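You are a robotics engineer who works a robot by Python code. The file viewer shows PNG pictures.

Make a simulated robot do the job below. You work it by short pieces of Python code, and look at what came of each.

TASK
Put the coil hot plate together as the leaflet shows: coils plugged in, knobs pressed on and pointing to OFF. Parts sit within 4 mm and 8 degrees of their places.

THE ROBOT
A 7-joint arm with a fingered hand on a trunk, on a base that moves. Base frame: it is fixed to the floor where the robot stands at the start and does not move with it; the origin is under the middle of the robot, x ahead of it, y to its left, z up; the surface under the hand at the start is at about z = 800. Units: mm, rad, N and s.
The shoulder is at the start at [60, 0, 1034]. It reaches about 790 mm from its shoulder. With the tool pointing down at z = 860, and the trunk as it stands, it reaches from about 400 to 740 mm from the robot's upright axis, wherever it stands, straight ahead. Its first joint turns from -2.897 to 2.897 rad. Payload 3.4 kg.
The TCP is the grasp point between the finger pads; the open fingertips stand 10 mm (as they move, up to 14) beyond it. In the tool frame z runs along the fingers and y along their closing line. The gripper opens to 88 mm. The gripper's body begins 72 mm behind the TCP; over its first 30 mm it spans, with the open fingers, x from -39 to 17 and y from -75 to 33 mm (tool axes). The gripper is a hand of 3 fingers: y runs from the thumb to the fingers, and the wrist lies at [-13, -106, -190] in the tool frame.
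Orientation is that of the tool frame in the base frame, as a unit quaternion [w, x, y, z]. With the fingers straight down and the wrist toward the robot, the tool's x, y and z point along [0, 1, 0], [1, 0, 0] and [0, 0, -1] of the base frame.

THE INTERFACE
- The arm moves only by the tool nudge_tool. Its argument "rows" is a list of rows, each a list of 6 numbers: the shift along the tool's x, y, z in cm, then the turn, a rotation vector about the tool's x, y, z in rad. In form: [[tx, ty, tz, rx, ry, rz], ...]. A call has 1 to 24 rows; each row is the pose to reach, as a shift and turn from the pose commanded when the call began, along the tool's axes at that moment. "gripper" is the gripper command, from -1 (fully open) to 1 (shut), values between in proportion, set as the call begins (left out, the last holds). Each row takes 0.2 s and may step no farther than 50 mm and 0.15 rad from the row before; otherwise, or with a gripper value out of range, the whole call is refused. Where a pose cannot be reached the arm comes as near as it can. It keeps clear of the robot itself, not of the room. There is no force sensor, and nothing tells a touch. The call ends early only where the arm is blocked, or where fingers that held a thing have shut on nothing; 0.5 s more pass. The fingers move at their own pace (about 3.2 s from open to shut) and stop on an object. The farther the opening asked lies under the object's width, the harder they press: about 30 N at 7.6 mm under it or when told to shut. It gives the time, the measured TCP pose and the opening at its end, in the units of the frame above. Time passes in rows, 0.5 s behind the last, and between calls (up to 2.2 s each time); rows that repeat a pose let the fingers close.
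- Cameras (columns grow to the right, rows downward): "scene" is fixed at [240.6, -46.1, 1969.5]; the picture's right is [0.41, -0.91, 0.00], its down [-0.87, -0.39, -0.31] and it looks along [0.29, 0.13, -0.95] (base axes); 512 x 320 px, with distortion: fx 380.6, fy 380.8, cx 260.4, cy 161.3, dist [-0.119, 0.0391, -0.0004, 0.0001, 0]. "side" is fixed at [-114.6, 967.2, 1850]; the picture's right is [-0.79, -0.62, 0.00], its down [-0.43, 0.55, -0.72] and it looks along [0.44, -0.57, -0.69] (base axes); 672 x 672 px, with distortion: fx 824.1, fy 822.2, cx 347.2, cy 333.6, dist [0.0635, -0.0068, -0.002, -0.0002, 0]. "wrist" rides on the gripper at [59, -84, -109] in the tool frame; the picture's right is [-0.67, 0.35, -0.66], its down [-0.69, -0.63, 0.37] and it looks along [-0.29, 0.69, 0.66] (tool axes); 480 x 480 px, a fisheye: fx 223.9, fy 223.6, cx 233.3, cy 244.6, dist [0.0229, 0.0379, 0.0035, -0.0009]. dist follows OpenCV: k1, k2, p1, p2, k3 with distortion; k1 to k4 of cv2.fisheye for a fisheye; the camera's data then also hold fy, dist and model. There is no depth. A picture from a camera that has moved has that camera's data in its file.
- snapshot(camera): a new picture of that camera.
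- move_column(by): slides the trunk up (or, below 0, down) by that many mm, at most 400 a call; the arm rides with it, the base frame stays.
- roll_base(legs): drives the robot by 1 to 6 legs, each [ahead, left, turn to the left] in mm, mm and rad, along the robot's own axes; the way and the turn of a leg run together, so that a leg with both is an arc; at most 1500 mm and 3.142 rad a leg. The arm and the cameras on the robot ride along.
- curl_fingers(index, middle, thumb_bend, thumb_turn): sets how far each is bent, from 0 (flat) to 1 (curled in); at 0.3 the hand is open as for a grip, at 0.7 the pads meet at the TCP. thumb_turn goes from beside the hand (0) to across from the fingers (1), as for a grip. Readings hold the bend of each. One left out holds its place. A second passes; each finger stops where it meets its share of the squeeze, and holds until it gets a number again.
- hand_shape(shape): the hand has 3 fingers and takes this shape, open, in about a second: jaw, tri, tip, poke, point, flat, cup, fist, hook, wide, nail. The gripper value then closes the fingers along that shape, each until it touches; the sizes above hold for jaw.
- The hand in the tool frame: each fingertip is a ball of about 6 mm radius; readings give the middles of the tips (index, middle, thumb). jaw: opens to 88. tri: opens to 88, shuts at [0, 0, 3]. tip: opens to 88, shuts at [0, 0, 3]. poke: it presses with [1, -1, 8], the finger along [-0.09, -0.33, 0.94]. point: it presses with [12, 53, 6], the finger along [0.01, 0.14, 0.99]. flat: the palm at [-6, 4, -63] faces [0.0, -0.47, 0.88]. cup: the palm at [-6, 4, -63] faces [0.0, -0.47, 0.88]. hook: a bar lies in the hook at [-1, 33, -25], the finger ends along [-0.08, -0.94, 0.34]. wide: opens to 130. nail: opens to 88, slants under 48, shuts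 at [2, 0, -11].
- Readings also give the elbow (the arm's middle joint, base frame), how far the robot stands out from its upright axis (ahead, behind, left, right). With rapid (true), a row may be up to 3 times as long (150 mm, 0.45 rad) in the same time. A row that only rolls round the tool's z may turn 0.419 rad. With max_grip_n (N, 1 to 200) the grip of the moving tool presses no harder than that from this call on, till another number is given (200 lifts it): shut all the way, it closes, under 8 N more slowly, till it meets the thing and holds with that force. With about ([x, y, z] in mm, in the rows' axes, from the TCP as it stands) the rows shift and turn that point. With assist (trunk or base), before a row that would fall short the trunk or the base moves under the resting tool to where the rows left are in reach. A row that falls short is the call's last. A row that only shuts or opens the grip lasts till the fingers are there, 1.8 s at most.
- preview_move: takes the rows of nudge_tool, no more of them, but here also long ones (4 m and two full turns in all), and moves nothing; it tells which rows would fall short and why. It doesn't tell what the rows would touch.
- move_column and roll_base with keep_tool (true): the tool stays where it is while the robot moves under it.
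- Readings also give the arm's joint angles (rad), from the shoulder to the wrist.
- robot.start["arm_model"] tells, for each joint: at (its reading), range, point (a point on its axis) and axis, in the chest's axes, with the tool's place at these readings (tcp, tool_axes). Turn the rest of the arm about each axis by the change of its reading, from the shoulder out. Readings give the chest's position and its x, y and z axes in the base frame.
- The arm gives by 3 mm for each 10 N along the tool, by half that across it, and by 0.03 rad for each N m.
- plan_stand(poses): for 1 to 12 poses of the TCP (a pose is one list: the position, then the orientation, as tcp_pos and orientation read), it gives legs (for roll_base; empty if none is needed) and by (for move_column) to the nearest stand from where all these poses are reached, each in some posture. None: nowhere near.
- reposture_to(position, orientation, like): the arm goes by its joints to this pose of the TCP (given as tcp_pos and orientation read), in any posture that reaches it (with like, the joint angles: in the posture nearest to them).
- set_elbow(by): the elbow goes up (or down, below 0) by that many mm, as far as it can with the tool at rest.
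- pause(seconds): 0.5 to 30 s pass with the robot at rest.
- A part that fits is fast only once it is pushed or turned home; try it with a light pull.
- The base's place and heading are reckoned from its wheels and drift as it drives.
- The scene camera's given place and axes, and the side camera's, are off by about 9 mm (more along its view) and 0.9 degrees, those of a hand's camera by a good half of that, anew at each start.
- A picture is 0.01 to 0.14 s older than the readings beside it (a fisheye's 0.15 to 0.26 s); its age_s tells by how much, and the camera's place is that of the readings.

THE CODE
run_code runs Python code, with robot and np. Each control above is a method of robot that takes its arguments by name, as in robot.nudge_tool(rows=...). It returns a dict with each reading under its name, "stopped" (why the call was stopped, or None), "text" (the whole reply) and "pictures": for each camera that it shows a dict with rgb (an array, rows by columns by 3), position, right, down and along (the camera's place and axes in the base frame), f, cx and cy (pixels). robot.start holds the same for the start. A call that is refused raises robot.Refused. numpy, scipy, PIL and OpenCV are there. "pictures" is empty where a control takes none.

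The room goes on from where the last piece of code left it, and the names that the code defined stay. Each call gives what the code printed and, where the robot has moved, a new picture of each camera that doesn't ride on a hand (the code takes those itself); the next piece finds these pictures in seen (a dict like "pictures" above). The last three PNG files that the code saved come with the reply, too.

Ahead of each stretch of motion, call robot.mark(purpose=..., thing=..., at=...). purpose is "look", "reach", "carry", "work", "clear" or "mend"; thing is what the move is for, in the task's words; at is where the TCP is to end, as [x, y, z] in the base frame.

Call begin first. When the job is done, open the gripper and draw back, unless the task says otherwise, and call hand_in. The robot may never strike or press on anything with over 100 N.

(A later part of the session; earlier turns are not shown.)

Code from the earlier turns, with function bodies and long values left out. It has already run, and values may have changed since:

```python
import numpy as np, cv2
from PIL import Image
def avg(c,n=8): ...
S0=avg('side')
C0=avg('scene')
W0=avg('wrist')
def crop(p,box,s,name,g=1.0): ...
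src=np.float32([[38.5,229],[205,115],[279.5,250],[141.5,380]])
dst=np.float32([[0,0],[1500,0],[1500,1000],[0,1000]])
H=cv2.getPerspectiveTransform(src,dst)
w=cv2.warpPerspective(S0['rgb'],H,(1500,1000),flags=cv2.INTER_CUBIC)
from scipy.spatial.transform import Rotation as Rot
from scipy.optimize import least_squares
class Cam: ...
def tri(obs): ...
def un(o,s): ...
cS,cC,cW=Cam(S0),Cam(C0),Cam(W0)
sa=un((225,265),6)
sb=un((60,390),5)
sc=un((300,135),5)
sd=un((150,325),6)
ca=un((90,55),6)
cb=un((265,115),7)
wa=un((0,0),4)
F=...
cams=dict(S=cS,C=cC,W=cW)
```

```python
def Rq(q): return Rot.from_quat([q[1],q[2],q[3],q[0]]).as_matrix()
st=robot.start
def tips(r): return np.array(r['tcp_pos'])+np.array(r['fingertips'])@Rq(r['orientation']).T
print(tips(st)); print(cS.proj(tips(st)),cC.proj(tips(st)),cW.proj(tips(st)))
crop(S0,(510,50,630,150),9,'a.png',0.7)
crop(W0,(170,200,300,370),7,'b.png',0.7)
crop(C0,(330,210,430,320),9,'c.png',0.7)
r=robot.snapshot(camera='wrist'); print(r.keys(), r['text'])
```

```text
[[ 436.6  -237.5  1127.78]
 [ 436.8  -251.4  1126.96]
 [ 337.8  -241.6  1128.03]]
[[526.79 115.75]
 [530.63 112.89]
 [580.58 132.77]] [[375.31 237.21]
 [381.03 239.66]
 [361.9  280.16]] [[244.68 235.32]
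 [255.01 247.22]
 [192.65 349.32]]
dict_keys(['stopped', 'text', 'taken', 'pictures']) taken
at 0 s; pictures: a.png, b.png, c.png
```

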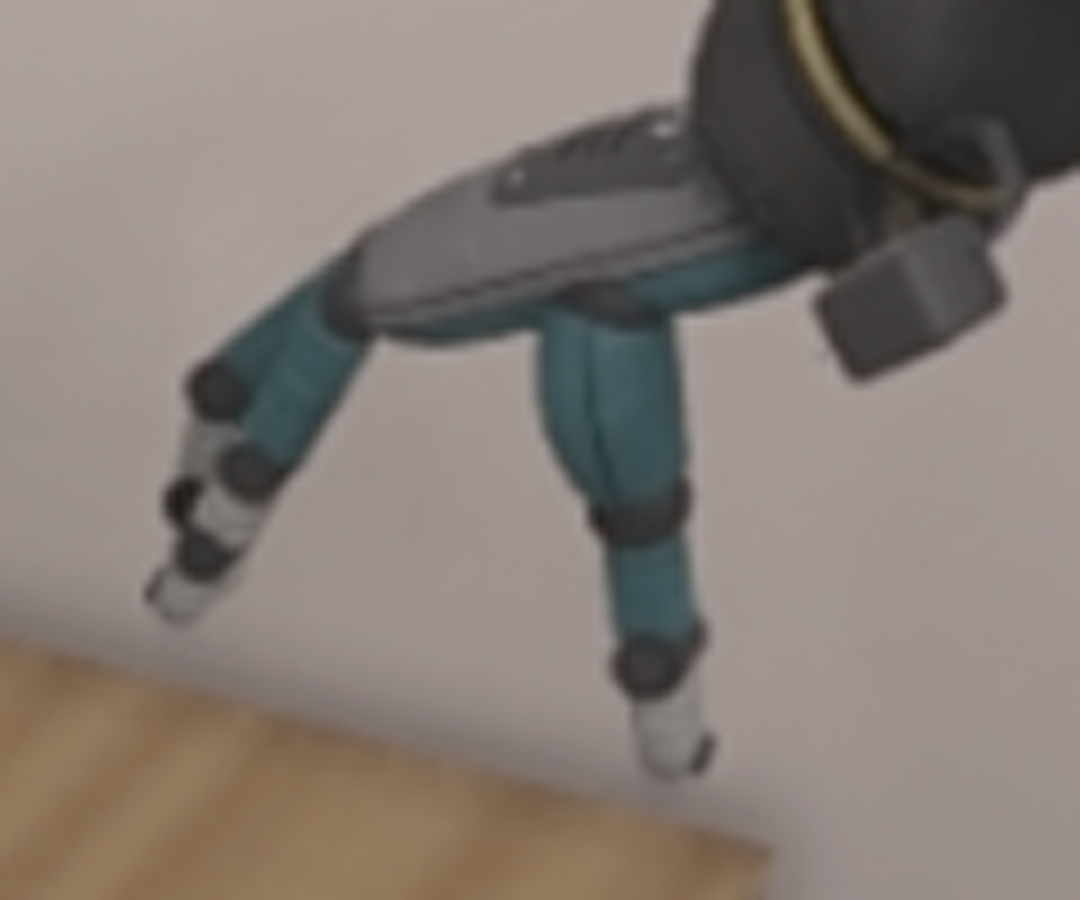

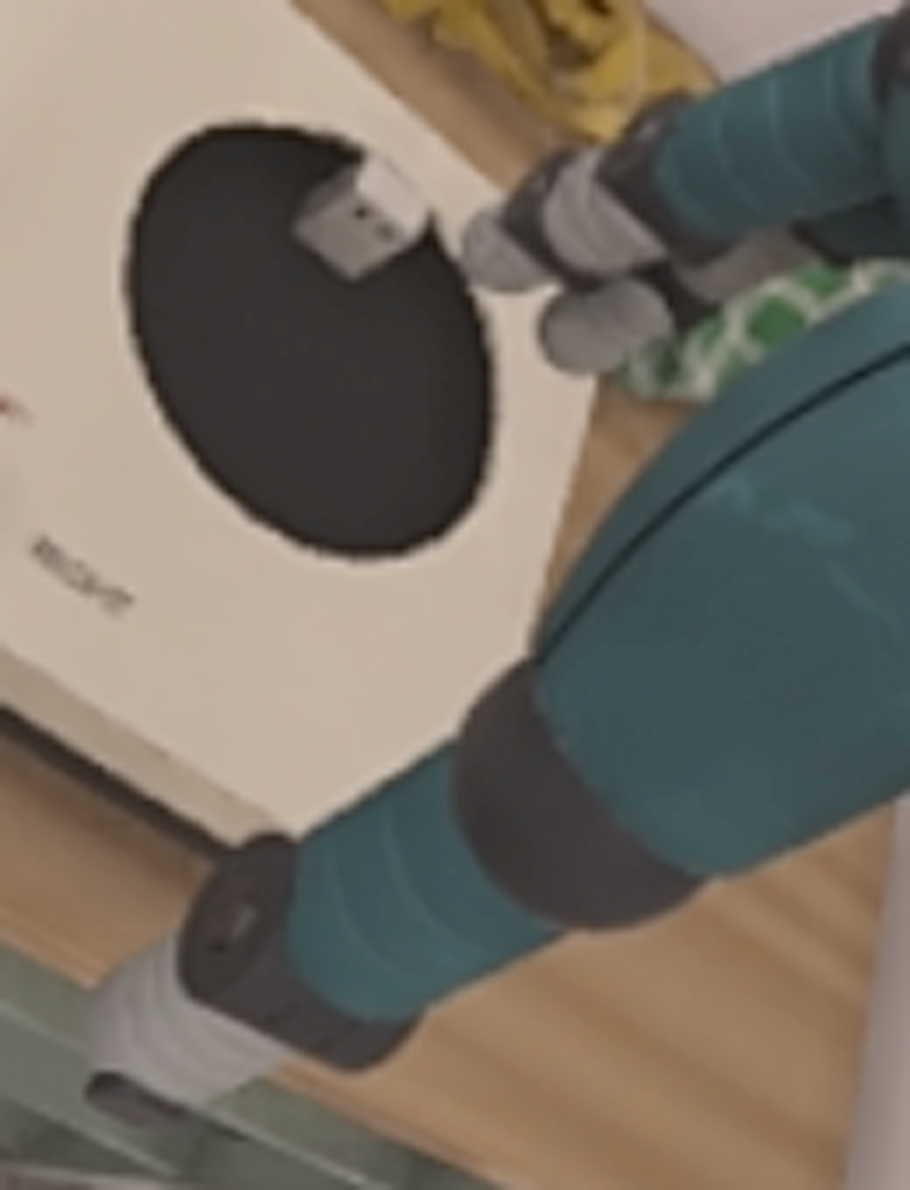

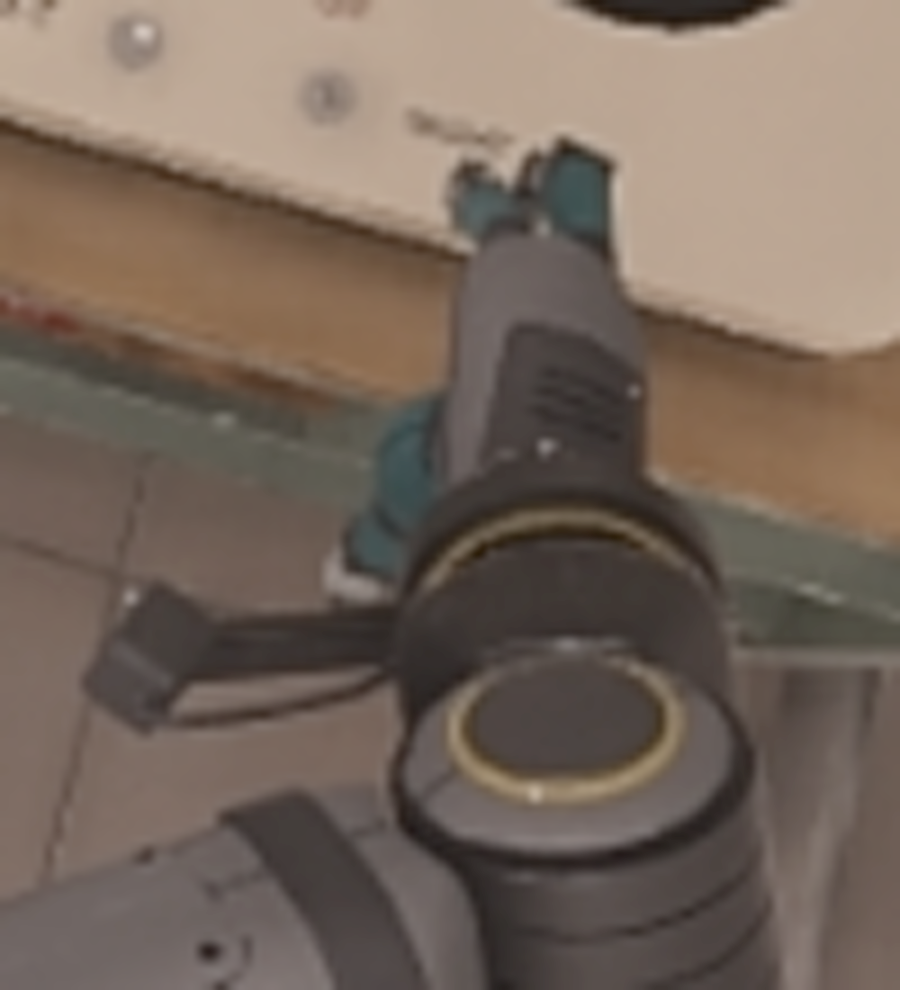

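```python
T0=tips(st)
ta=un((510,50),9); tb=un((170,200),7); tc=un((330,210),9)
KN=[('S',T0[0],ta(178,598),1.),('S',T0[2],ta(675,750),1.),('W',T0[0],tb(503,253),1.5),('W',T0[1],tb(578,335),1.5),('W',T0[2],tb(145,1045),2.5),('C',T0[2],tc(349,576),1.2),
('C',cW.pos,tc(165,635),2.5),('S',cW.pos,ta(850,330),3)]
views=dict(S=cS,C=cC,W=cW)
planes=dict(mat=['matFR','matNR','matNL','matFL'],top=['offL','offR'],hub=['hubN','hubF'],sock=['sockL','sockR'],arm=['armN0','armN1','armN2','armF0','armF1','armF2'],mark=['markN','markF'],hole=['holeN','holeF'])
names=list(F)
X0=np.array([tri([(views[c],u) for c,u in F[k].items()])[0] for k in names])
def res(x):
    cs=dict(S=cS.adj(x[0:6]),C=cC.adj(x[6:12]),W=cW.adj(x[12:18]))
    X=dict(zip(names,x[18:].reshape(-1,3))); r=[]
    for k in names:
        for c,u in F[k].items(): r+=list((cs[c].proj(X[k])[0]-u)/0.4)
    for c,Xk,u,s in KN: r+=list((cs[c].proj(Xk)[0]-u)/s)
    for pl,ks in planes.items():
        z=np.array([X[k][2] for k in ks]); r+=list((z-z.mean())/0.5)
        if pl=='mat': r.append((z.mean()-802)/8)
    r+=list(x[0:6]/[5,5,9,.6,.6,.6])+list(x[6:12]/[5,5,9,.6,.6,.6])+list(x[12:18]/[3,3,5,.35,.35,.35])
    return np.array(r)
sol=least_squares(res,np.r_[np.zeros(18),X0.ravel()],loss='soft_l1',f_scale=2)
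x=sol.x; print(x[:18].reshape(3,6), sol.cost)
cov=np.linalg.inv(sol.jac.T@sol.jac); sdv=np.sqrt(np.diag(cov))
S,C,W=cS.adj(x[0:6]),cC.adj(x[6:12]),cW.adj(x[12:18]); xW=x[12:18].copy()
cams=dict(S=S,C=C,W=W)
for i,k in enumerate(names): print(k,x[18+3*i:21+3*i],sdv[18+3*i:21+3*i],tri([(cams[c],u) for c,u in F[k].items()])[1])
for c,Xk,u,s in KN: print(c,cams[c].proj(Xk)[0]-u)
```

```text
[[ 1.05 -1.04 -4.49 -0.05 -0.36  0.19]
 [-0.06  5.04  8.34 -0.67 -0.66  0.33]
 [ 2.16 -0.93 -2.75 -0.17  0.08  0.27]] 31.3959928588409
shaftL [ 500.34 -181.58  871.21] [1.89 1.43 2.69] [0.24, 0.23, 0.12]
shaftR [ 508.4  -245.01  871.34] [1.97 1.61 2.85] [0.09, 0.14, 0.19]
offL [ 530.73 -176.89  871.09] [2.02 1.47 2.65] [0.15, 0.1, 0.3]
offR [ 538.77 -240.39  871.15] [2.06 1.61 2.67] [0.04, 0.22, 0.31]
sockL [681.73 -72.95 876.57] [2.79 1.82 2.66] [0.27, 0.23, 0.13]
sockR [ 709.26 -302.37  876.48] [2.95 2.17 2.72] [0.41, 0.64, 0.99]
hubN [494.92 133.17 834.1 ] [2.24 2.2  2.68] [0.12, 0.23, 0.27]
hubF [686.52 157.18 834.3 ] [3.05 2.55 2.73] [0.18, 0.13, 0.21]
holeN [449.43 523.49 811.51] [3.15 3.98 3.19] [0.22, 0.1]
holeF [636.92 547.77 811.58] [3.83 4.26 3.19] [0.01, 0.01]
markN [469.79 338.27 836.83] [2.64 3.09 2.89] [0.2, 0.1]
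markF [666.18 342.51 836.68] [3.31 3.3  2.87] [0.28, 0.13, 0.26]
matFR [793.24  72.78 807.88] [3.63 2.64 2.93] [0.45, 0.27]
matNR [413.93  24.6  808.  ] [1.92 1.81 2.87] [0.59, 0.21, 0.68]
matNL [340.43 604.83 807.79] [3.21 4.3  2.95] [0.64, 0.27]
matFL [719.89 651.43 807.76] [4.5  4.87 2.95] [0.35, 0.15]
armN0 [405.3  121.04 829.1 ] [2.01 2.19 2.72] [0.22, 0.12]
armN1 [549.47  61.76 829.14] [2.3  2.01 2.7 ] [0.19, 0.31, 0.35]
armN2 [529.94 214.8  829.23] [2.54 2.59 2.71] [0.53, 0.22, 0.46]
armF0 [597.82 145.   829.28] [2.64 2.37 2.72] [0.2, 0.33, 0.47]
armF1 [740.69  85.71 829.15] [3.24 2.41 2.74] [0.67, 0.17, 0.29]
armF2 [721.59 238.54 829.07] [3.39 2.94 2.75] [1.06, 0.73, 0.31]
leafBR [822.06  11.05 805.26] [3.72 2.41 3.25] [0.58, 0.08, 0.41]
leafBL [769.67 428.46 804.59] [4.05 3.87 3.31] [0.71, 0.35, 0.76]
leafTR [ 968.25   30.17 1066.95] [4.09 2.67 2.26] [0.23, 0.27, 0.21]
S [ 1.12 -0.59]
S [-0.26 -0.71]
W [0.08 0.17]
W [-0.32  0.11]
W [-0.3  -0.85]
C [-0.39  0.49]
C [ 0.32 -1.87]
S [-1.53  3.56]
at 0 s; pictures: none, as the robot has not moved
```

```python
from scipy.ndimage import map_coordinates, gaussian_filter1d
def samp(im,uv):
    return np.stack([map_coordinates(im[...,i].astype(float),[uv[...,1],uv[...,0]],order=1,mode='nearest') for i in range(3)],-1)
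def circ(p,a):
    z=p[2]+(p[3]*(p[4]*np.cos(a)+p[5]*np.sin(a)) if len(p)>4 else 0*a)
    return np.c_[p[0]+p[3]*np.cos(a),p[1]+p[3]*np.sin(a),z]
def edges(cam,im,p,a,w=2.5,thr=4,sign=0):
    u=cam.proj(circ(p,a)); t=cam.proj(circ(p,a+0.01))-u; t/=np.linalg.norm(t,axis=1)[:,None]; n=np.c_[t[:,1],-t[:,0]]
    q=np.array(p,float);q[3]+=1; n*=np.sign(((cam.proj(circ(q,a))-u)*n).sum(1))[:,None]
    s=np.arange(-w-1,w+1.01,0.1); pr=samp(im,u[:,None]+s[None,:,None]*n[:,None])
    pr=255*(pr/255)**1.5
    g=gaussian_filter1d(pr,6,axis=1,order=1)*10
    m=np.linalg.norm(g,axis=2)
    if sign: m=m*(np.sign(g.sum(2))==sign)
    m[:,:10]=0; m[:,-10:]=0
    i=m.argmax(1); ok=(m.max(1)>thr)&(i>10)&(i<len(s)-11)&(u.min(1)>3)&(u[:,0]<im.shape[1]-4)&(u[:,1]<im.shape[0]-4)
    return a[ok],(u+s[i][:,None]*n)[ok],n[ok]
def fitcirc(vs,p0,free=(0,1,2,3),w=2.5,sign=0,thr=4,it=4,verbose=True):
    p=np.array(p0,float); free=list(free)
    for k in range(it):
        E=[edges(v[0],v[1],p,np.radians(v[2]) if len(v)>2 else np.linspace(0,2*np.pi,120,endpoint=False),w if k<2 else min(w,1.6),thr,sign) for v in vs]
        def f(y):
            q=p.copy();q[free]=y
            return np.concatenate([((v[0].proj(circ(q,a))-e)*n).sum(1) for v,(a,e,n) in zip(vs,E)])
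        so=least_squares(f,p[free],loss='cauchy',f_scale=0.3); p[free]=so.x
    if verbose: print(p.round(3) if len(p)<5 else (p[:4],np.degrees(p[4:])),'n',[len(e[0]) for e in E],'med',np.median(abs(so.fun)).round(2))
    return p
def ortho(cam,im,c,z,half,s,name=None,g=0.7,grid=20):
    n=int(2*half*s); ii,jj=np.mgrid[0:n,0:n]
    X=np.c_[(c[0]+half-ii/s).ravel(),(c[1]+half-jj/s).ravel(),np.full(n*n,z)]
    uv=cam.proj(X).reshape(n,n,2).astype(np.float32)
    o=cv2.remap(im,uv[...,0],uv[...,1],cv2.INTER_CUBIC); o=(255*(o/255.)**g).astype(np.uint8)
    if grid:
        for a in np.arange(-(half//grid)*grid,half+1,grid):
            for b in np.arange(-(half//grid)*grid,half+1,grid):
                cv2.circle(o,(int((half-b)*s),int((half-a)*s)),3 if a==0 and b==0 else 1,(255,0,0) if a==0 and b==0 else (0,255,0),-1)
    if name: Image.fromarray(o).save(name)
    return o
vS,vC,vW=(S,S0['rgb']),(C,C0['rgb']),(W,W0['rgb'])
for nm,u,z,r,vs in [('wellL',cb(436,355),871,76,[vS,vC,vW]),('wellR',cb(962,505),871,76,[vS,vC,vW]),('bowlN',ca(243,524),835,88,[vS,vC]),('bowlF',ca(370,224),835,88,[vS,vC]),('bowlNi',ca(243,524),835,76,[vS,vC]),('bowlFi',ca(370,224),835,76,[vS,vC]),('ringN',ca(587,638),820,92,[vS,vC]),('ringF',ca(707,323),820,92,[vS,vC]),('ringNi',ca(587,638),820,79,[vS,vC]),('ringFi',ca(707,323),820,79,[vS,vC]),('holeN',ca(254,537),811,14,[vS,vC]),('holeF',ca(380,238),811,14,[vS,vC])]:
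    c=C.onz(u,z)[0]; print(nm,c,end=' ')
    globals()[nm]=fitcirc(vs,[*c,r],w=3.5)
```

```text
wellL [617.4  -81.05 871.  ] [618.89 -80.77 870.31  79.96] n [119, 120, 120] med 0.1
wellR [ 645.85 -311.4   871.  ] [ 647.43 -312.22  869.96   79.53] n [117, 120, 120] med 0.2
bowlN [449.72 521.16 835.  ] [449.61 523.26 835.16  88.3 ] n [120, 120] med 0.1
bowlF [634.18 545.54 835.  ] [636.18 547.98 835.8   88.39] n [120, 120] med 0.1
bowlNi [449.72 521.16 835.  ] [449.61 523.14 835.23  76.64] n [112, 118] med 0.1
bowlFi [634.18 545.54 835.  ] [636.48 547.82 835.8   76.66] n [105, 101] med 0.1
ringN [471.17 325.45 820.  ] [471.49 326.51 817.84  94.78] n [95, 112] med 0.21
ringF [660.11 348.59 820.  ] [661.88 350.81 819.37  94.33] n [85, 118] med 0.2
ringNi [471.17 325.45 820.  ] [471.16 326.64 820.6   78.41] n [91, 107] med 0.21
ringFi [660.11 348.59 820.  ] [661.85 350.6  821.23  78.28] n [82, 100] med 0.19
holeN [450.11 523.77 811.  ] [449.79 523.33 811.6   14.1 ] n [120, 120] med 0.1
holeF [637.07 548.36 811.  ] [636.51 547.84 812.04  13.94] n [120, 120] med 0.1
at 0 s; pictures: none, as the robot has not moved
```

```python
def sheet(ims,cols,name):
    h=max(i.shape[0] for i in ims); w=max(i.shape[1] for i in ims); rows=-(-len(ims)//cols)
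    o=np.zeros((h*rows,w*cols,3),np.uint8)
    for k,i in enumerate(ims): o[k//cols*h:k//cols*h+i.shape[0],k%cols*w:k%cols*w+i.shape[1]]=i
    Image.fromarray(o).save(name)
for nm,b,prs in [('N',bowlN,[(sb(742,637),ca(222,470)),(sb(808,720),ca(181,521)),(sb(627,660),ca(165,420))]),('F',bowlF,[(sb(543,319),ca(410,300)),(sb(505,413),ca(342,305))])]:
    Q=[]
    for a,c in prs:
        X,e=tri([(S,a),(C,c)]); d=X-b[:3]; Q.append(d); print(nm,d,np.hypot(*d[:2]),np.degrees(np.arctan2(d[1],d[0])),e)
    m=(Q[0]+Q[1])/2; print('dir',np.degrees(np.arctan2(m[1],m[0])),np.hypot(*m[:2]),np.linalg.norm(Q[0]-Q[1]))
d=wellL-wellR; yawP=np.arctan2(d[1],d[0])-np.pi/2; print(np.degrees(yawP),np.linalg.norm(d[:2]))
ex=np.array([np.cos(yawP),np.sin(yawP),0]); ey=np.array([-ex[1],ex[0],0]); ez=np.array([0,0,1.]); RP=np.c_[ex,ey,ez]
for a,c in [(sc(257,478),cb(446,185)),(sc(298,437),cb(514,204)),(sc(335,450),cb(503,243)),(sc(297,490),cb(435,226))]:
    X,e=tri([(S,a),(C,c)]); print((X-wellL[:3])@RP,e)
for a,c in [(sc(309,495),wa(589,672)),(sc(323,479),wa(605,684)),(sc(297,567),wa(561,690))]:
    X,e=tri([(S,a),(W,c)]); print((X-wellL[:3])@RP,e)
sheet([ortho(*v,h,834,100,3,g=0.5) for h in [(494.9,133.2),(686.5,157.2)] for v in [vS,vC,vW]],3,'a.png')
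sheet([ortho(*v,h,835,100,3,g=0.8) for h in [bowlN,bowlF] for v in [vS,vC]],2,'b.png')
print('base corners',tri([(S,np.array([548,517.])),(C,np.array([290,292.]))]),tri([(S,np.array([452,650.])),(C,np.array([213,262.]))]))
print('counter',S.onz([[258,610],[596,148]],805))
print('trunk',tri([(S,np.array([520,425.])),(C,np.array([183,268.]))]))
```

```text
N [ 26.4   35.72 -22.18] 44.411982027868355 53.53494271474042 [0.48, 0.21]
N [ -8.15  43.07 -24.27] 43.83588189721594 100.71638294170032 [0.21, 0.09]
N [34.96 69.48 -1.39] 77.78439010591667 63.29047884622922 [0.37, 0.16]
dir 76.96232197059835 40.43655162093317 35.38202447352577
F [-26.42 -34.87 -24.59] 43.74714057786289 -127.1475826504128 [0.12, 0.05]
F [-45.48  -1.66 -22.27] 45.50691060746297 -177.90352113303658 [0.06, 0.03]
dir -153.06140959986976 40.32228802815558 38.356573744456504
7.030334715672568 233.20239610550772
[73.06 14.52  4.76] [0.23, 0.15]
[ 72.61 -16.     5.48] [0.32, 0.21]
[ 54.41 -15.36   5.94] [0.1, 0.07]
[53.69 14.86  6.08] [0.24, 0.16]
[53.64  5.8  -2.65] [0.32, 0.28]
[54.19 -5.87 -2.45] [0.25, 0.21]
[ 54.4   14.77 -31.44] [0.25, 0.21]
base corners (array([ 219.07, -172.8 ,  188.78]), [8.71, 4.51]) (array([213.8 , 210.17, 142.36]), [1.01, 0.45])
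counter [[ 321.08  618.33  805.  ]
 [ 485.79 -731.87  805.  ]]
trunk (array([177.75, 176.34, 879.56]), [1.69, 0.92])
at 0 s; pictures: a.png, b.png
```

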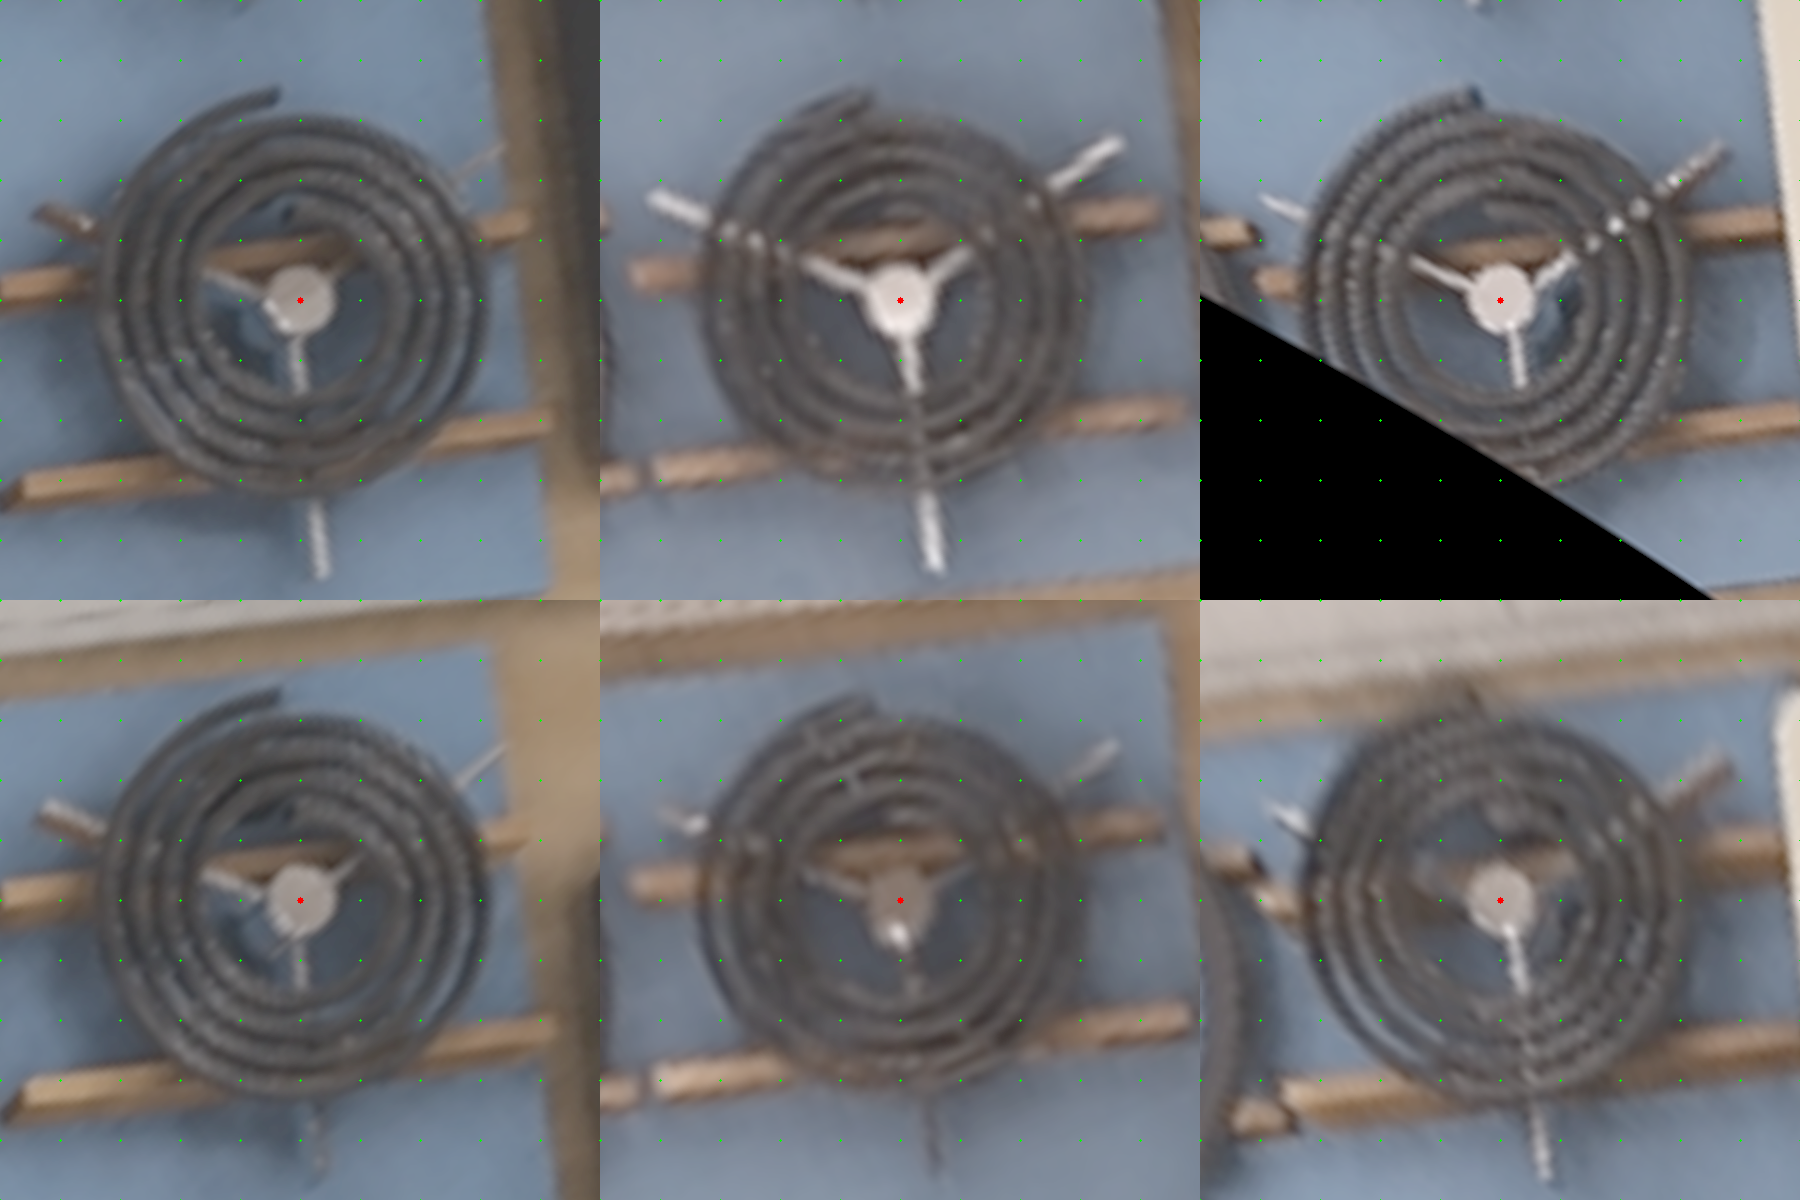

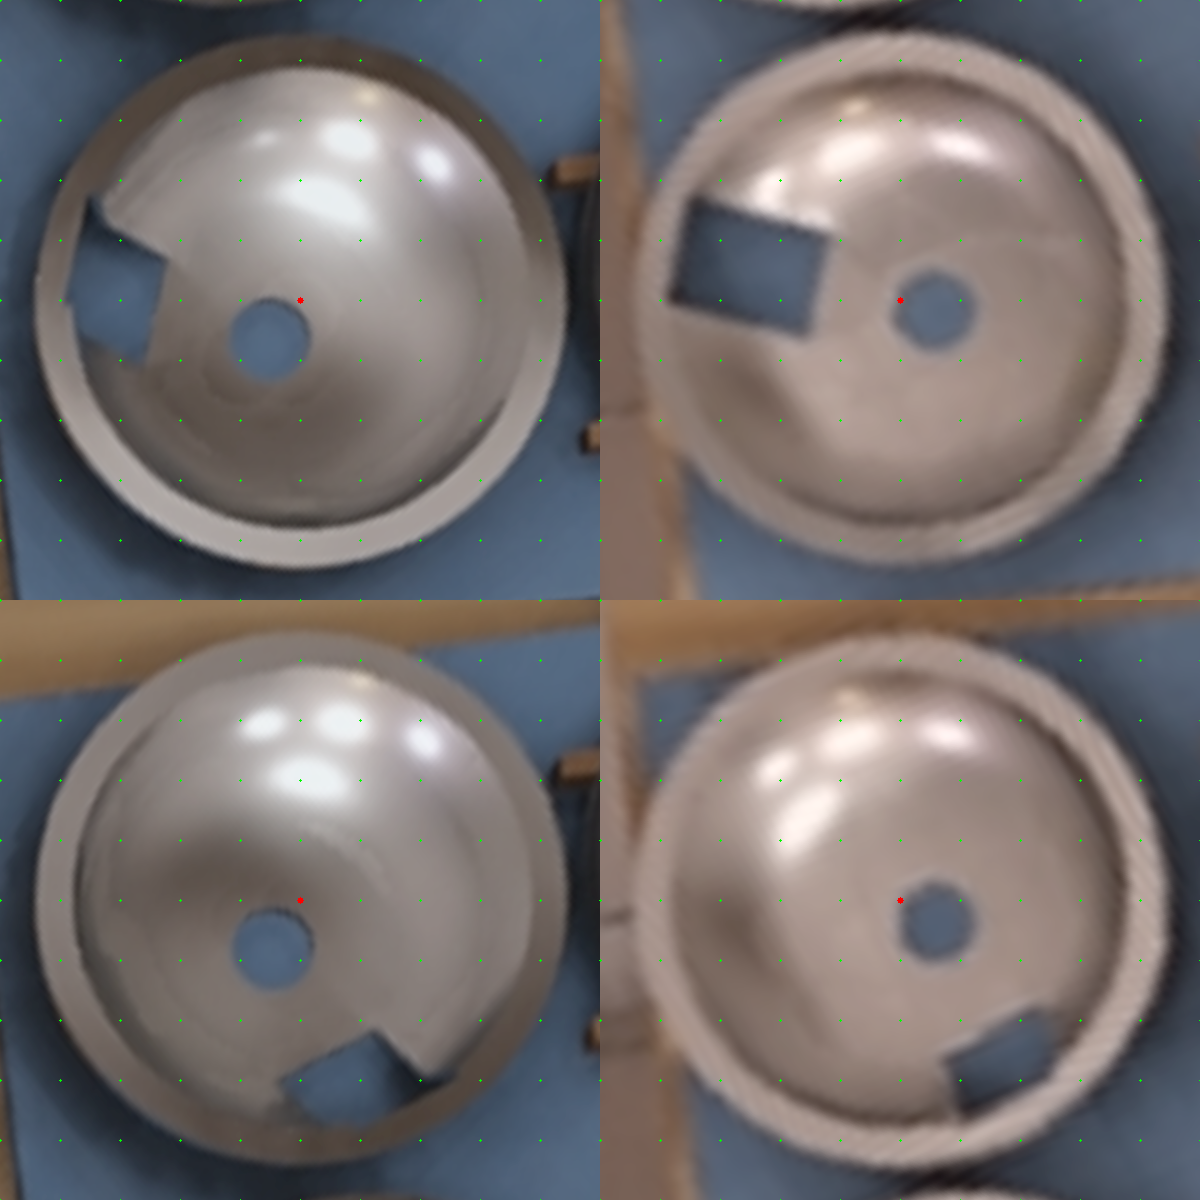

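```python
def planeview(cam,im,o,u,v,ur,vr,s,g=0.7,grid=5):
    U=np.arange(ur[0],ur[1],1/s); V=np.arange(vr[1],vr[0],-1/s)
    X=np.array(o)[None,None]+U[None,:,None]*np.array(u)+V[:,None,None]*np.array(v)
    uv=cam.proj(X.reshape(-1,3)).reshape(len(V),len(U),2).astype(np.float32)
    out=cv2.remap(im,uv[...,0],uv[...,1],cv2.INTER_CUBIC); out=(255*(out/255.)**g).astype(np.uint8)
    if grid:
      for a in np.arange(np.ceil(ur[0]/grid)*grid,ur[1],grid):
        for b in np.arange(np.ceil(vr[0]/grid)*grid,vr[1],grid):
            cv2.circle(out,(int(round((a-ur[0])*s)),int(round((vr[1]-b)*s))),2 if (a==0 or b==0) else 1,(255,0,0) if (a==0 or b==0) else (0,255,0),-1)
    return out
def dirv(a): a=np.radians(a); return np.array([np.cos(a),np.sin(a),0])
sheet([planeview(*vS,bowlN[:3]-18*dirv(167),dirv(77),ez,(30,95),(-32,8),12),planeview(*vS,bowlF[:3]+18*dirv(-63),dirv(-153),ez,(30,95),(-32,8),12)],2,'a.png')
AM=st['arm_model']; q0=np.array(AM['at']); AP=np.array(AM['point']); AA=np.array(AM['axis']); AA/=np.linalg.norm(AA,axis=1)[:,None]; RG=np.array(AM['range'])
def fk(q,full=False):
    R=np.eye(3); t=np.zeros(3); pts=[]
    for i in range(7):
        pts.append(R@AP[i]+t)
        Ri=cv2.Rodrigues(AA[i]*(q[i]-q0[i]))[0]; t=t+R@(AP[i]-Ri@AP[i]); R=R@Ri
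    o=(R@np.array(AM['tcp'])+t,R@np.array(AM['tool_axes']).T)
    return o+(np.array(pts),) if full else o
def Rt(psi,tilt=0,roll=0):
    y=dirv(psi); z=-ez; return np.c_[np.cross(y,z),y,z]@Rot.from_euler('XY',[tilt,roll],degrees=True).as_matrix()
def ik(p,R,base=(0,0,0),cz=1034.4,qi=None):
    Rb=Rot.from_euler('z',base[2]).as_matrix(); pl=Rb.T@(np.array(p)-[base[0]-1.5,base[1],cz]); Rl=Rb.T@R
    qi=q0 if qi is None else np.array(qi)
    def f(q):
        a,b=fk(q); return np.r_[a-pl,200*cv2.Rodrigues(b.T@Rl)[0].ravel(),0.5*(q-qi)]
    so=least_squares(f,np.clip(qi,RG[:,0]+.051,RG[:,1]-.051),bounds=(RG[:,0]+.05,RG[:,1]-.05),max_nfev=60)
    return so.x,np.linalg.norm(so.fun[:6])
for e in np.arange(0.05,1.2,0.15):
    q=q0.copy();q[3]=e; pts=fk(q,True)[2]; print(round(e,2),np.linalg.norm(pts[5]-pts[1]))
print(Rt(0))
```

```text
0.05 572.5928305914433
0.2 575.058513219993
0.35 574.315335562227
0.5 570.3675709512623
0.65 563.2379277354403
0.8 552.9674540623548
0.95 539.6153702517047
1.1 523.2588381771023
[[ 0.  1.  0.]
 [ 1.  0.  0.]
 [ 0.  0. -1.]]
at 0 s; pictures: a.png
```

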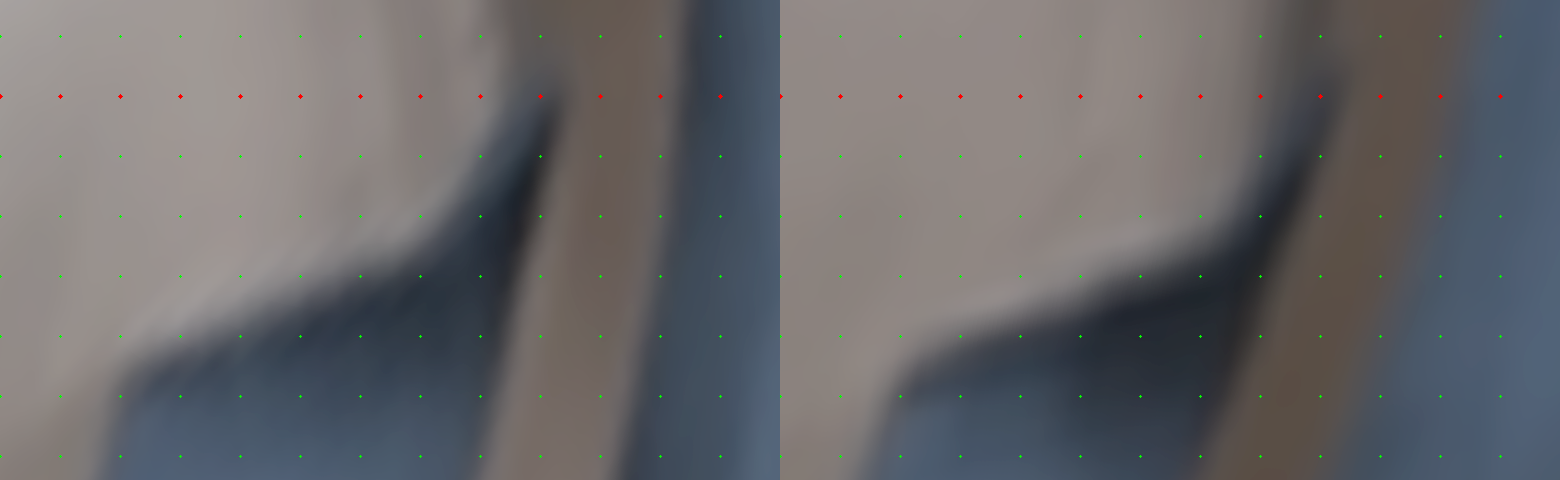

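```python
crop(C0,(140,180,380,320),5,'a.png',0.6)
crop(S0,(340,290,672,672),3,'b.png',0.6)
for z in [150,200,250]:
    print(z,C.onz([[222,261],[288,290]],z),S.onz([[527,521],[455,640]],z))
base=(88,105,0.1227)
def bowlpose(c,phi,z,tilt,r=68): return np.array([c[0],c[1],z])+r*dirv(phi),Rt(phi,tilt)
print(Rt(0,45))
tests={'pickN':bowlpose(bowlN,-150,825,47),'pickN2':bowlpose(bowlN,-130,825,47),'placeR':bowlpose(wellR,140,885,40),'placeRhi':bowlpose(wellR,140,925,40),'relR':bowlpose(wellR,140,885,15,78),
'pickF':bowlpose(bowlF,-112,825,47),'placeL':bowlpose(wellL,48,885,40),'placeLhi':bowlpose(wellL,48,925,40),'relL':bowlpose(wellL,48,885,15,78),
'pickN3':bowlpose(bowlN,-45,825,47),'placeR3':bowlpose(wellR,-115,885,40),'pickN4':bowlpose(bowlN,170,825,47),'placeR4':bowlpose(wellR,100,885,40),'relR4':bowlpose(wellR,100,885,15,78)}
for k,(p,R) in tests.items(): print(k,*ik(p,R,base,1075))
```

```text
150 [[ 237.34  173.43  150.  ]
 [ 242.16 -157.85  150.  ]] [[ 241.71 -164.61  150.  ]
 [ 217.15  190.59  150.  ]]
200 [[ 237.37  167.34  200.  ]
 [ 242.06 -154.79  200.  ]] [[ 231.19 -131.36  200.  ]
 [ 207.35  213.42  200.  ]]
250 [[ 237.4   161.26  250.  ]
 [ 241.97 -151.72  250.  ]] [[220.66 -98.11 250.  ]
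 [197.54 236.25 250.  ]]
[[ 0.    0.71 -0.71]
 [ 1.    0.    0.  ]
 [ 0.   -0.71 -0.71]]
pickN [-0.52  0.74  0.55  1.85  2.33 -0.63  1.18] 0.006086097544680957
pickN2 [-1.45  0.73 -0.66  1.95  0.81  0.55  2.65] 0.013653021807403675
placeR [ 1.02  1.11  0.49  0.86 -0.47  1.21 -2.95] 0.012917649943339904
placeRhi [ 1.03  1.06  0.54  0.82 -0.49  1.3  -2.95] 0.014583536327703487
relR [ 0.98  1.54  1.62  0.33 -1.56  1.86 -2.95] 39.5808883078395
pickF [-0.73  1.14 -0.43  1.01  0.59  0.94  2.32] 0.00947656070533821
placeL [ 0.28  1.23 -0.18  0.56  0.12  1.38 -1.09] 0.01476804884847235
placeLhi [ 0.29  1.2  -0.19  0.48  0.13  1.49 -1.09] 0.02014134509882571
relL [ 0.51  0.97  0.07  1.03  0.35  1.02 -1.36] 0.0034990854064356077
pickN3 [-0.64  0.95 -0.15  1.3   0.36  0.95  1.24] 0.03385677340615944
placeR3 [ 0.94  1.42 -0.37  0.24  0.42  1.26  1.14] 72.46196310526787
pickN4 [-0.89  0.91  0.27  1.41 -0.51  0.87 -1.45] 0.002034945698334283
placeR4 [ 0.7   1.4   0.1   0.24 -0.14  1.44 -2.3 ] 7.766567551089171
relR4 [ 0.83  1.4   0.31  0.24 -0.04  1.61 -2.38] 48.50523162558923
at 0 s; pictures: a.png, b.png
```

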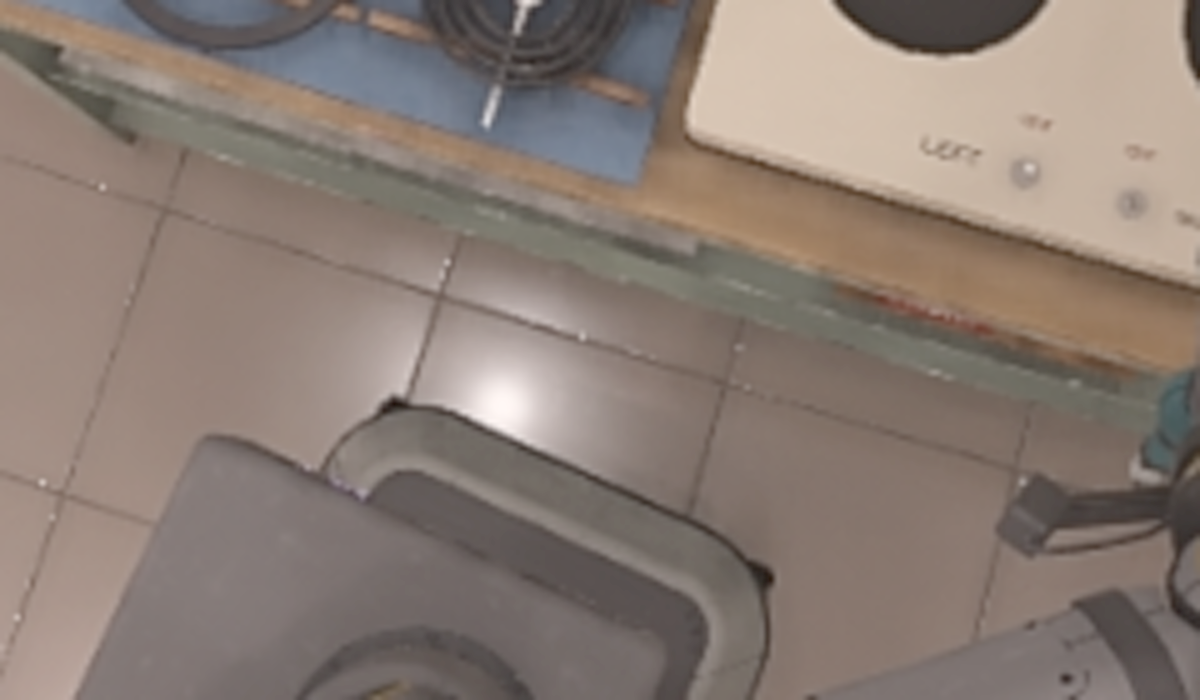

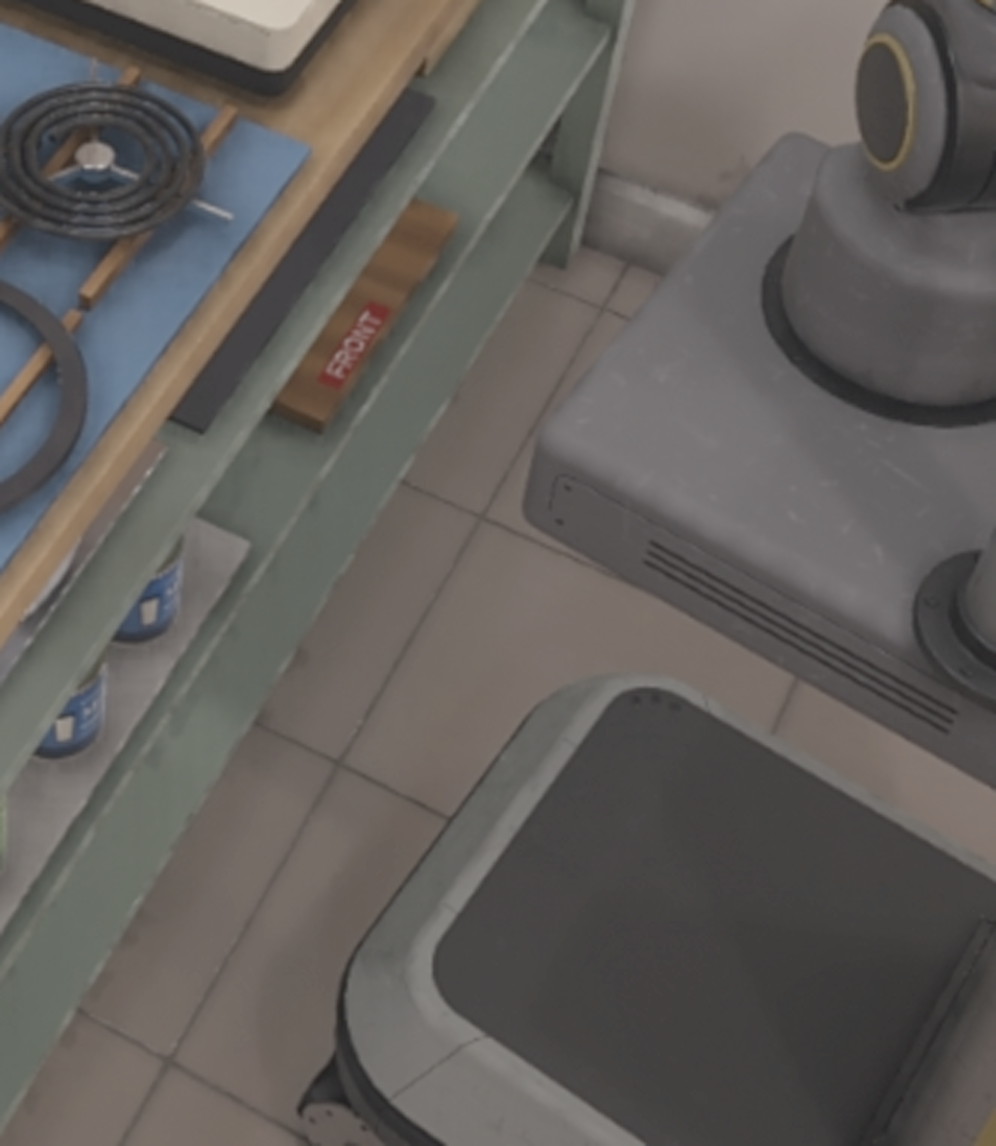

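```python
from scipy.spatial.transform import Slerp
from scipy.interpolate import PchipInterpolator
last=st; STAND=0; SH={}
SH['w0']=dict(p=W0,cam=cW,r=st,stand=0)
def cur(): return np.array(last['tcp_pos'],float),Rq(last['orientation'])
def ang(R):
    psi=np.degrees(np.arctan2(R[1,0],R[0,0]))-90
    e=Rot.from_matrix(Rt(0).T@R).as_euler('ZXY',degrees=True); return np.array([-e[0],e[1],e[2]])
def show(r=None):
    r=r or last
    print('t',r['time_s'],'tcp',np.array(r['tcp_pos']),'ang',ang(Rq(r['orientation'])),'w',r['grip_width'],'stop',r['stopped']); print('  q',np.array(r['joint angles']),'tips',np.array(r['fingertips']).tolist(),'bend',np.array(r['bend']),'chest',np.array(r['chest position']))
def shot(name,n=6):
    ps=[robot.snapshot(camera='wrist')['pictures']['wrist'] for i in range(n)]
    p=dict(ps[-1]); p['rgb']=np.mean([q['rgb'].astype(float) for q in ps],0).round().astype(np.uint8)
    SH[name]=dict(p=p,cam=Cam(p),r=last,stand=STAND,S=robot.snapshot(camera='side')['pictures']['side']['rgb'],C=robot.snapshot(camera='scene')['pictures']['scene']['rgb']); return SH[name]
def path(wps,v=40,w=0.13,start=None,nmin=2,ease=True):
    p0,R0=start or cur(); Ps=[p0]+[np.array(a[0],float) for a in wps]; Rs=[R0]+[a[1] for a in wps]
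    d=[max(np.linalg.norm(Ps[i+1]-Ps[i])/v,Rot.from_matrix(Rs[i].T@Rs[i+1]).magnitude()/w,1e-3) for i in range(len(wps))]
    s=np.r_[0,np.cumsum(d)]; fP=PchipInterpolator(s,np.array(Ps)); fR=Slerp(s,Rot.from_matrix(np.array(Rs)))
    n=max(nmin,int(np.ceil(s[-1])))
    while True:
        k=np.arange(n)+.5; sp=np.minimum(1,np.minimum(k+.5,n-k+.5)/2.) if ease else np.ones(n)
        u=np.minimum(np.cumsum(sp)/sp.sum()*s[-1],s[-1]); PP=np.vstack([p0,fP(u)]); RR=np.concatenate([[R0],fR(u).as_matrix()])
        if np.linalg.norm(np.diff(PP,axis=0),axis=1).max()<=min(49,v*1.2) and max(Rot.from_matrix(RR[i].T@RR[i+1]).magnitude() for i in range(n))<=min(.147,w*1.12): break
        n+=1
    return [[*((PP[i]-p0)@R0/10),*Rot.from_matrix(R0.T@RR[i]).as_rotvec()] for i in range(1,n+1)]
def go(wps,v=40,w=0.13,start=None,nmin=2,ease=True,**kw):
    global last,CMD
    rows=[[float(a) for a in r] for r in path(wps,v,w,start,nmin,ease)]
    assert len(rows)<=24,len(rows)
    last=robot.nudge_tool(rows=rows,**kw); CMD=(np.array(wps[-1][0],float),wps[-1][1]); show(); return last
def prev(wps,**kw):
    p0,R0=cur(); rows=[[*((np.array(p)-p0)@R0/10),*Rot.from_matrix(R0.T@R).as_rotvec()] for p,R in wps]
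    print(robot.preview_move(rows=[[float(a) for a in r] for r in rows])['text'])
def gv(w): return float(1-2*w/88.)
def mark(a,b,c): robot.mark(purpose=a,thing=b,at=[float(round(v,1)) for v in c])
a=0.1227; d=Rot.from_euler('z',-a/2).apply([98,-5,0])
mark('reach','drip bowl',[512,-198,1129])
last=robot.roll_base(legs=[[float(d[0]),float(d[1]),a]]); STAND=1
print(last['text'])
s=shot('w1'); crop(s['p'],(0,0,480,480),2,'a.png',0.8)
```

```text
time_s: 1.4
tcp_pos: [515.2, -201.4, 1128.4]
orientation: [0.0, 0.664, 0.748, 0.0]
grip_width: 87.5
shape: jaw
bend: [0.3, 0.3, 0.3, 0.97]
fingertips: [[4.8, 49.4, 1.7], [-9.1, 49.6, 2.5], [0.7, -49.4, 1.3]]
joint angles: [0.813, -0.026, -0.044, 1.634, 0.525, 1.134, -0.984]
elbow: [181.9, -17.1, 1297.2]
trunk travel left (down, up): [-507.0, 83.0]
robot x, y, heading: [99.9, -3.5, 0.123]
stands out: [451.0, 272.0, 268.0, 305.0]
chest position: [102.0, -5.3, 1032.1]
chest axes: [[0.9928, 0.1195, 0.0004], [-0.1195, 0.9928, -0.0002], [-0.0004, 0.0001, 1.0]]
at 1 s; pictures: scene, side, a.png
```

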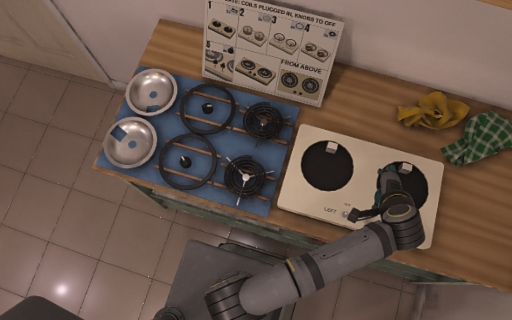

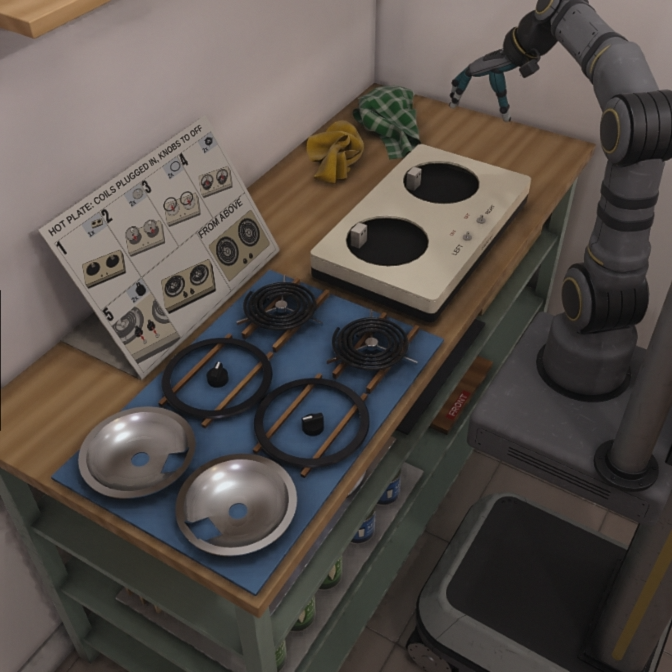

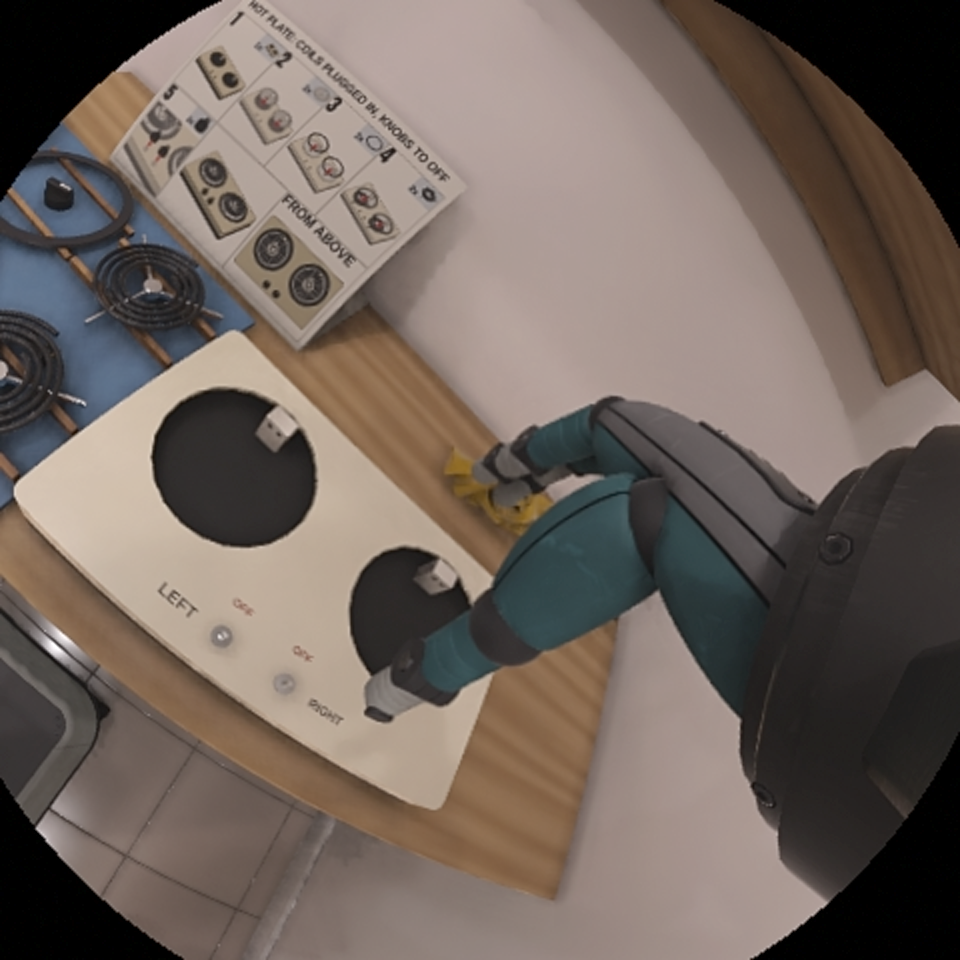

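```python
w1=([520,110,985],Rt(80,15)); w2=([385,490,930],Rt(170,35))
prev([w1,w2,bowlpose(bowlN,180,825,47),([480,200,930],Rt(150,42)),bowlpose(wellR,110,925,40),bowlpose(wellR,110,885,40),bowlpose(wellR,110,885,15,78)])
mark('reach','drip bowl',[382,523,825])
go([w1],gripper=gv(32))
s=shot('w2'); crop(s['p'],(0,0,480,480),2,'a.png',0.8)
def handcrop(s,name='b.png',h=70,k=5):
    p=np.array(s['r']['tcp_pos']); ims=[]
    for cam,im,hh,kk in [(S,s['S'],h,k),(C,s['C'],h//2+8,k*h/(h//2+8))]:
        u=cam.proj(p+[0,0,20])[0].astype(int); im=np.pad(im,((200,200),(200,200),(0,0)))
        c=im[u[1]+200-hh:u[1]+200+hh,u[0]+200-hh:u[0]+200+hh]; print('origin',u-hh,'scale',kk)
        ims.append((255*(cv2.resize(c,None,fx=kk,fy=kk,interpolation=cv2.INTER_CUBIC)/255.)**.7).astype(np.uint8))
    sheet(ims,2,name)
handcrop(s)
```

```text
every row is in reach
fingertips at the last pose, as now bent (base frame): [[602.0, -196.0, 871.0], [614.0, -191.0, 869.0], [639.0, -284.0, 897.0]]
t 4.9 tcp [520.1 109.4 984.5] ang [80.16 14.99 -0.02] w 32.9 stop None
  q [ 0.32  0.14  0.37  1.85  0.36  1.06 -1.4 ] tips [[5.5, 21.9, 2.8], [-9.3, 21.6, 3.1], [-0.1, -23.1, 2.4]] bend [0.56 0.56 0.54 1.  ] chest [ 101.9   -5.  1032.1]
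origin [299 183] scale 5
origin [211 111] scale 8.13953488372093
at 5 s; pictures: scene, side, a.png, b.png
```

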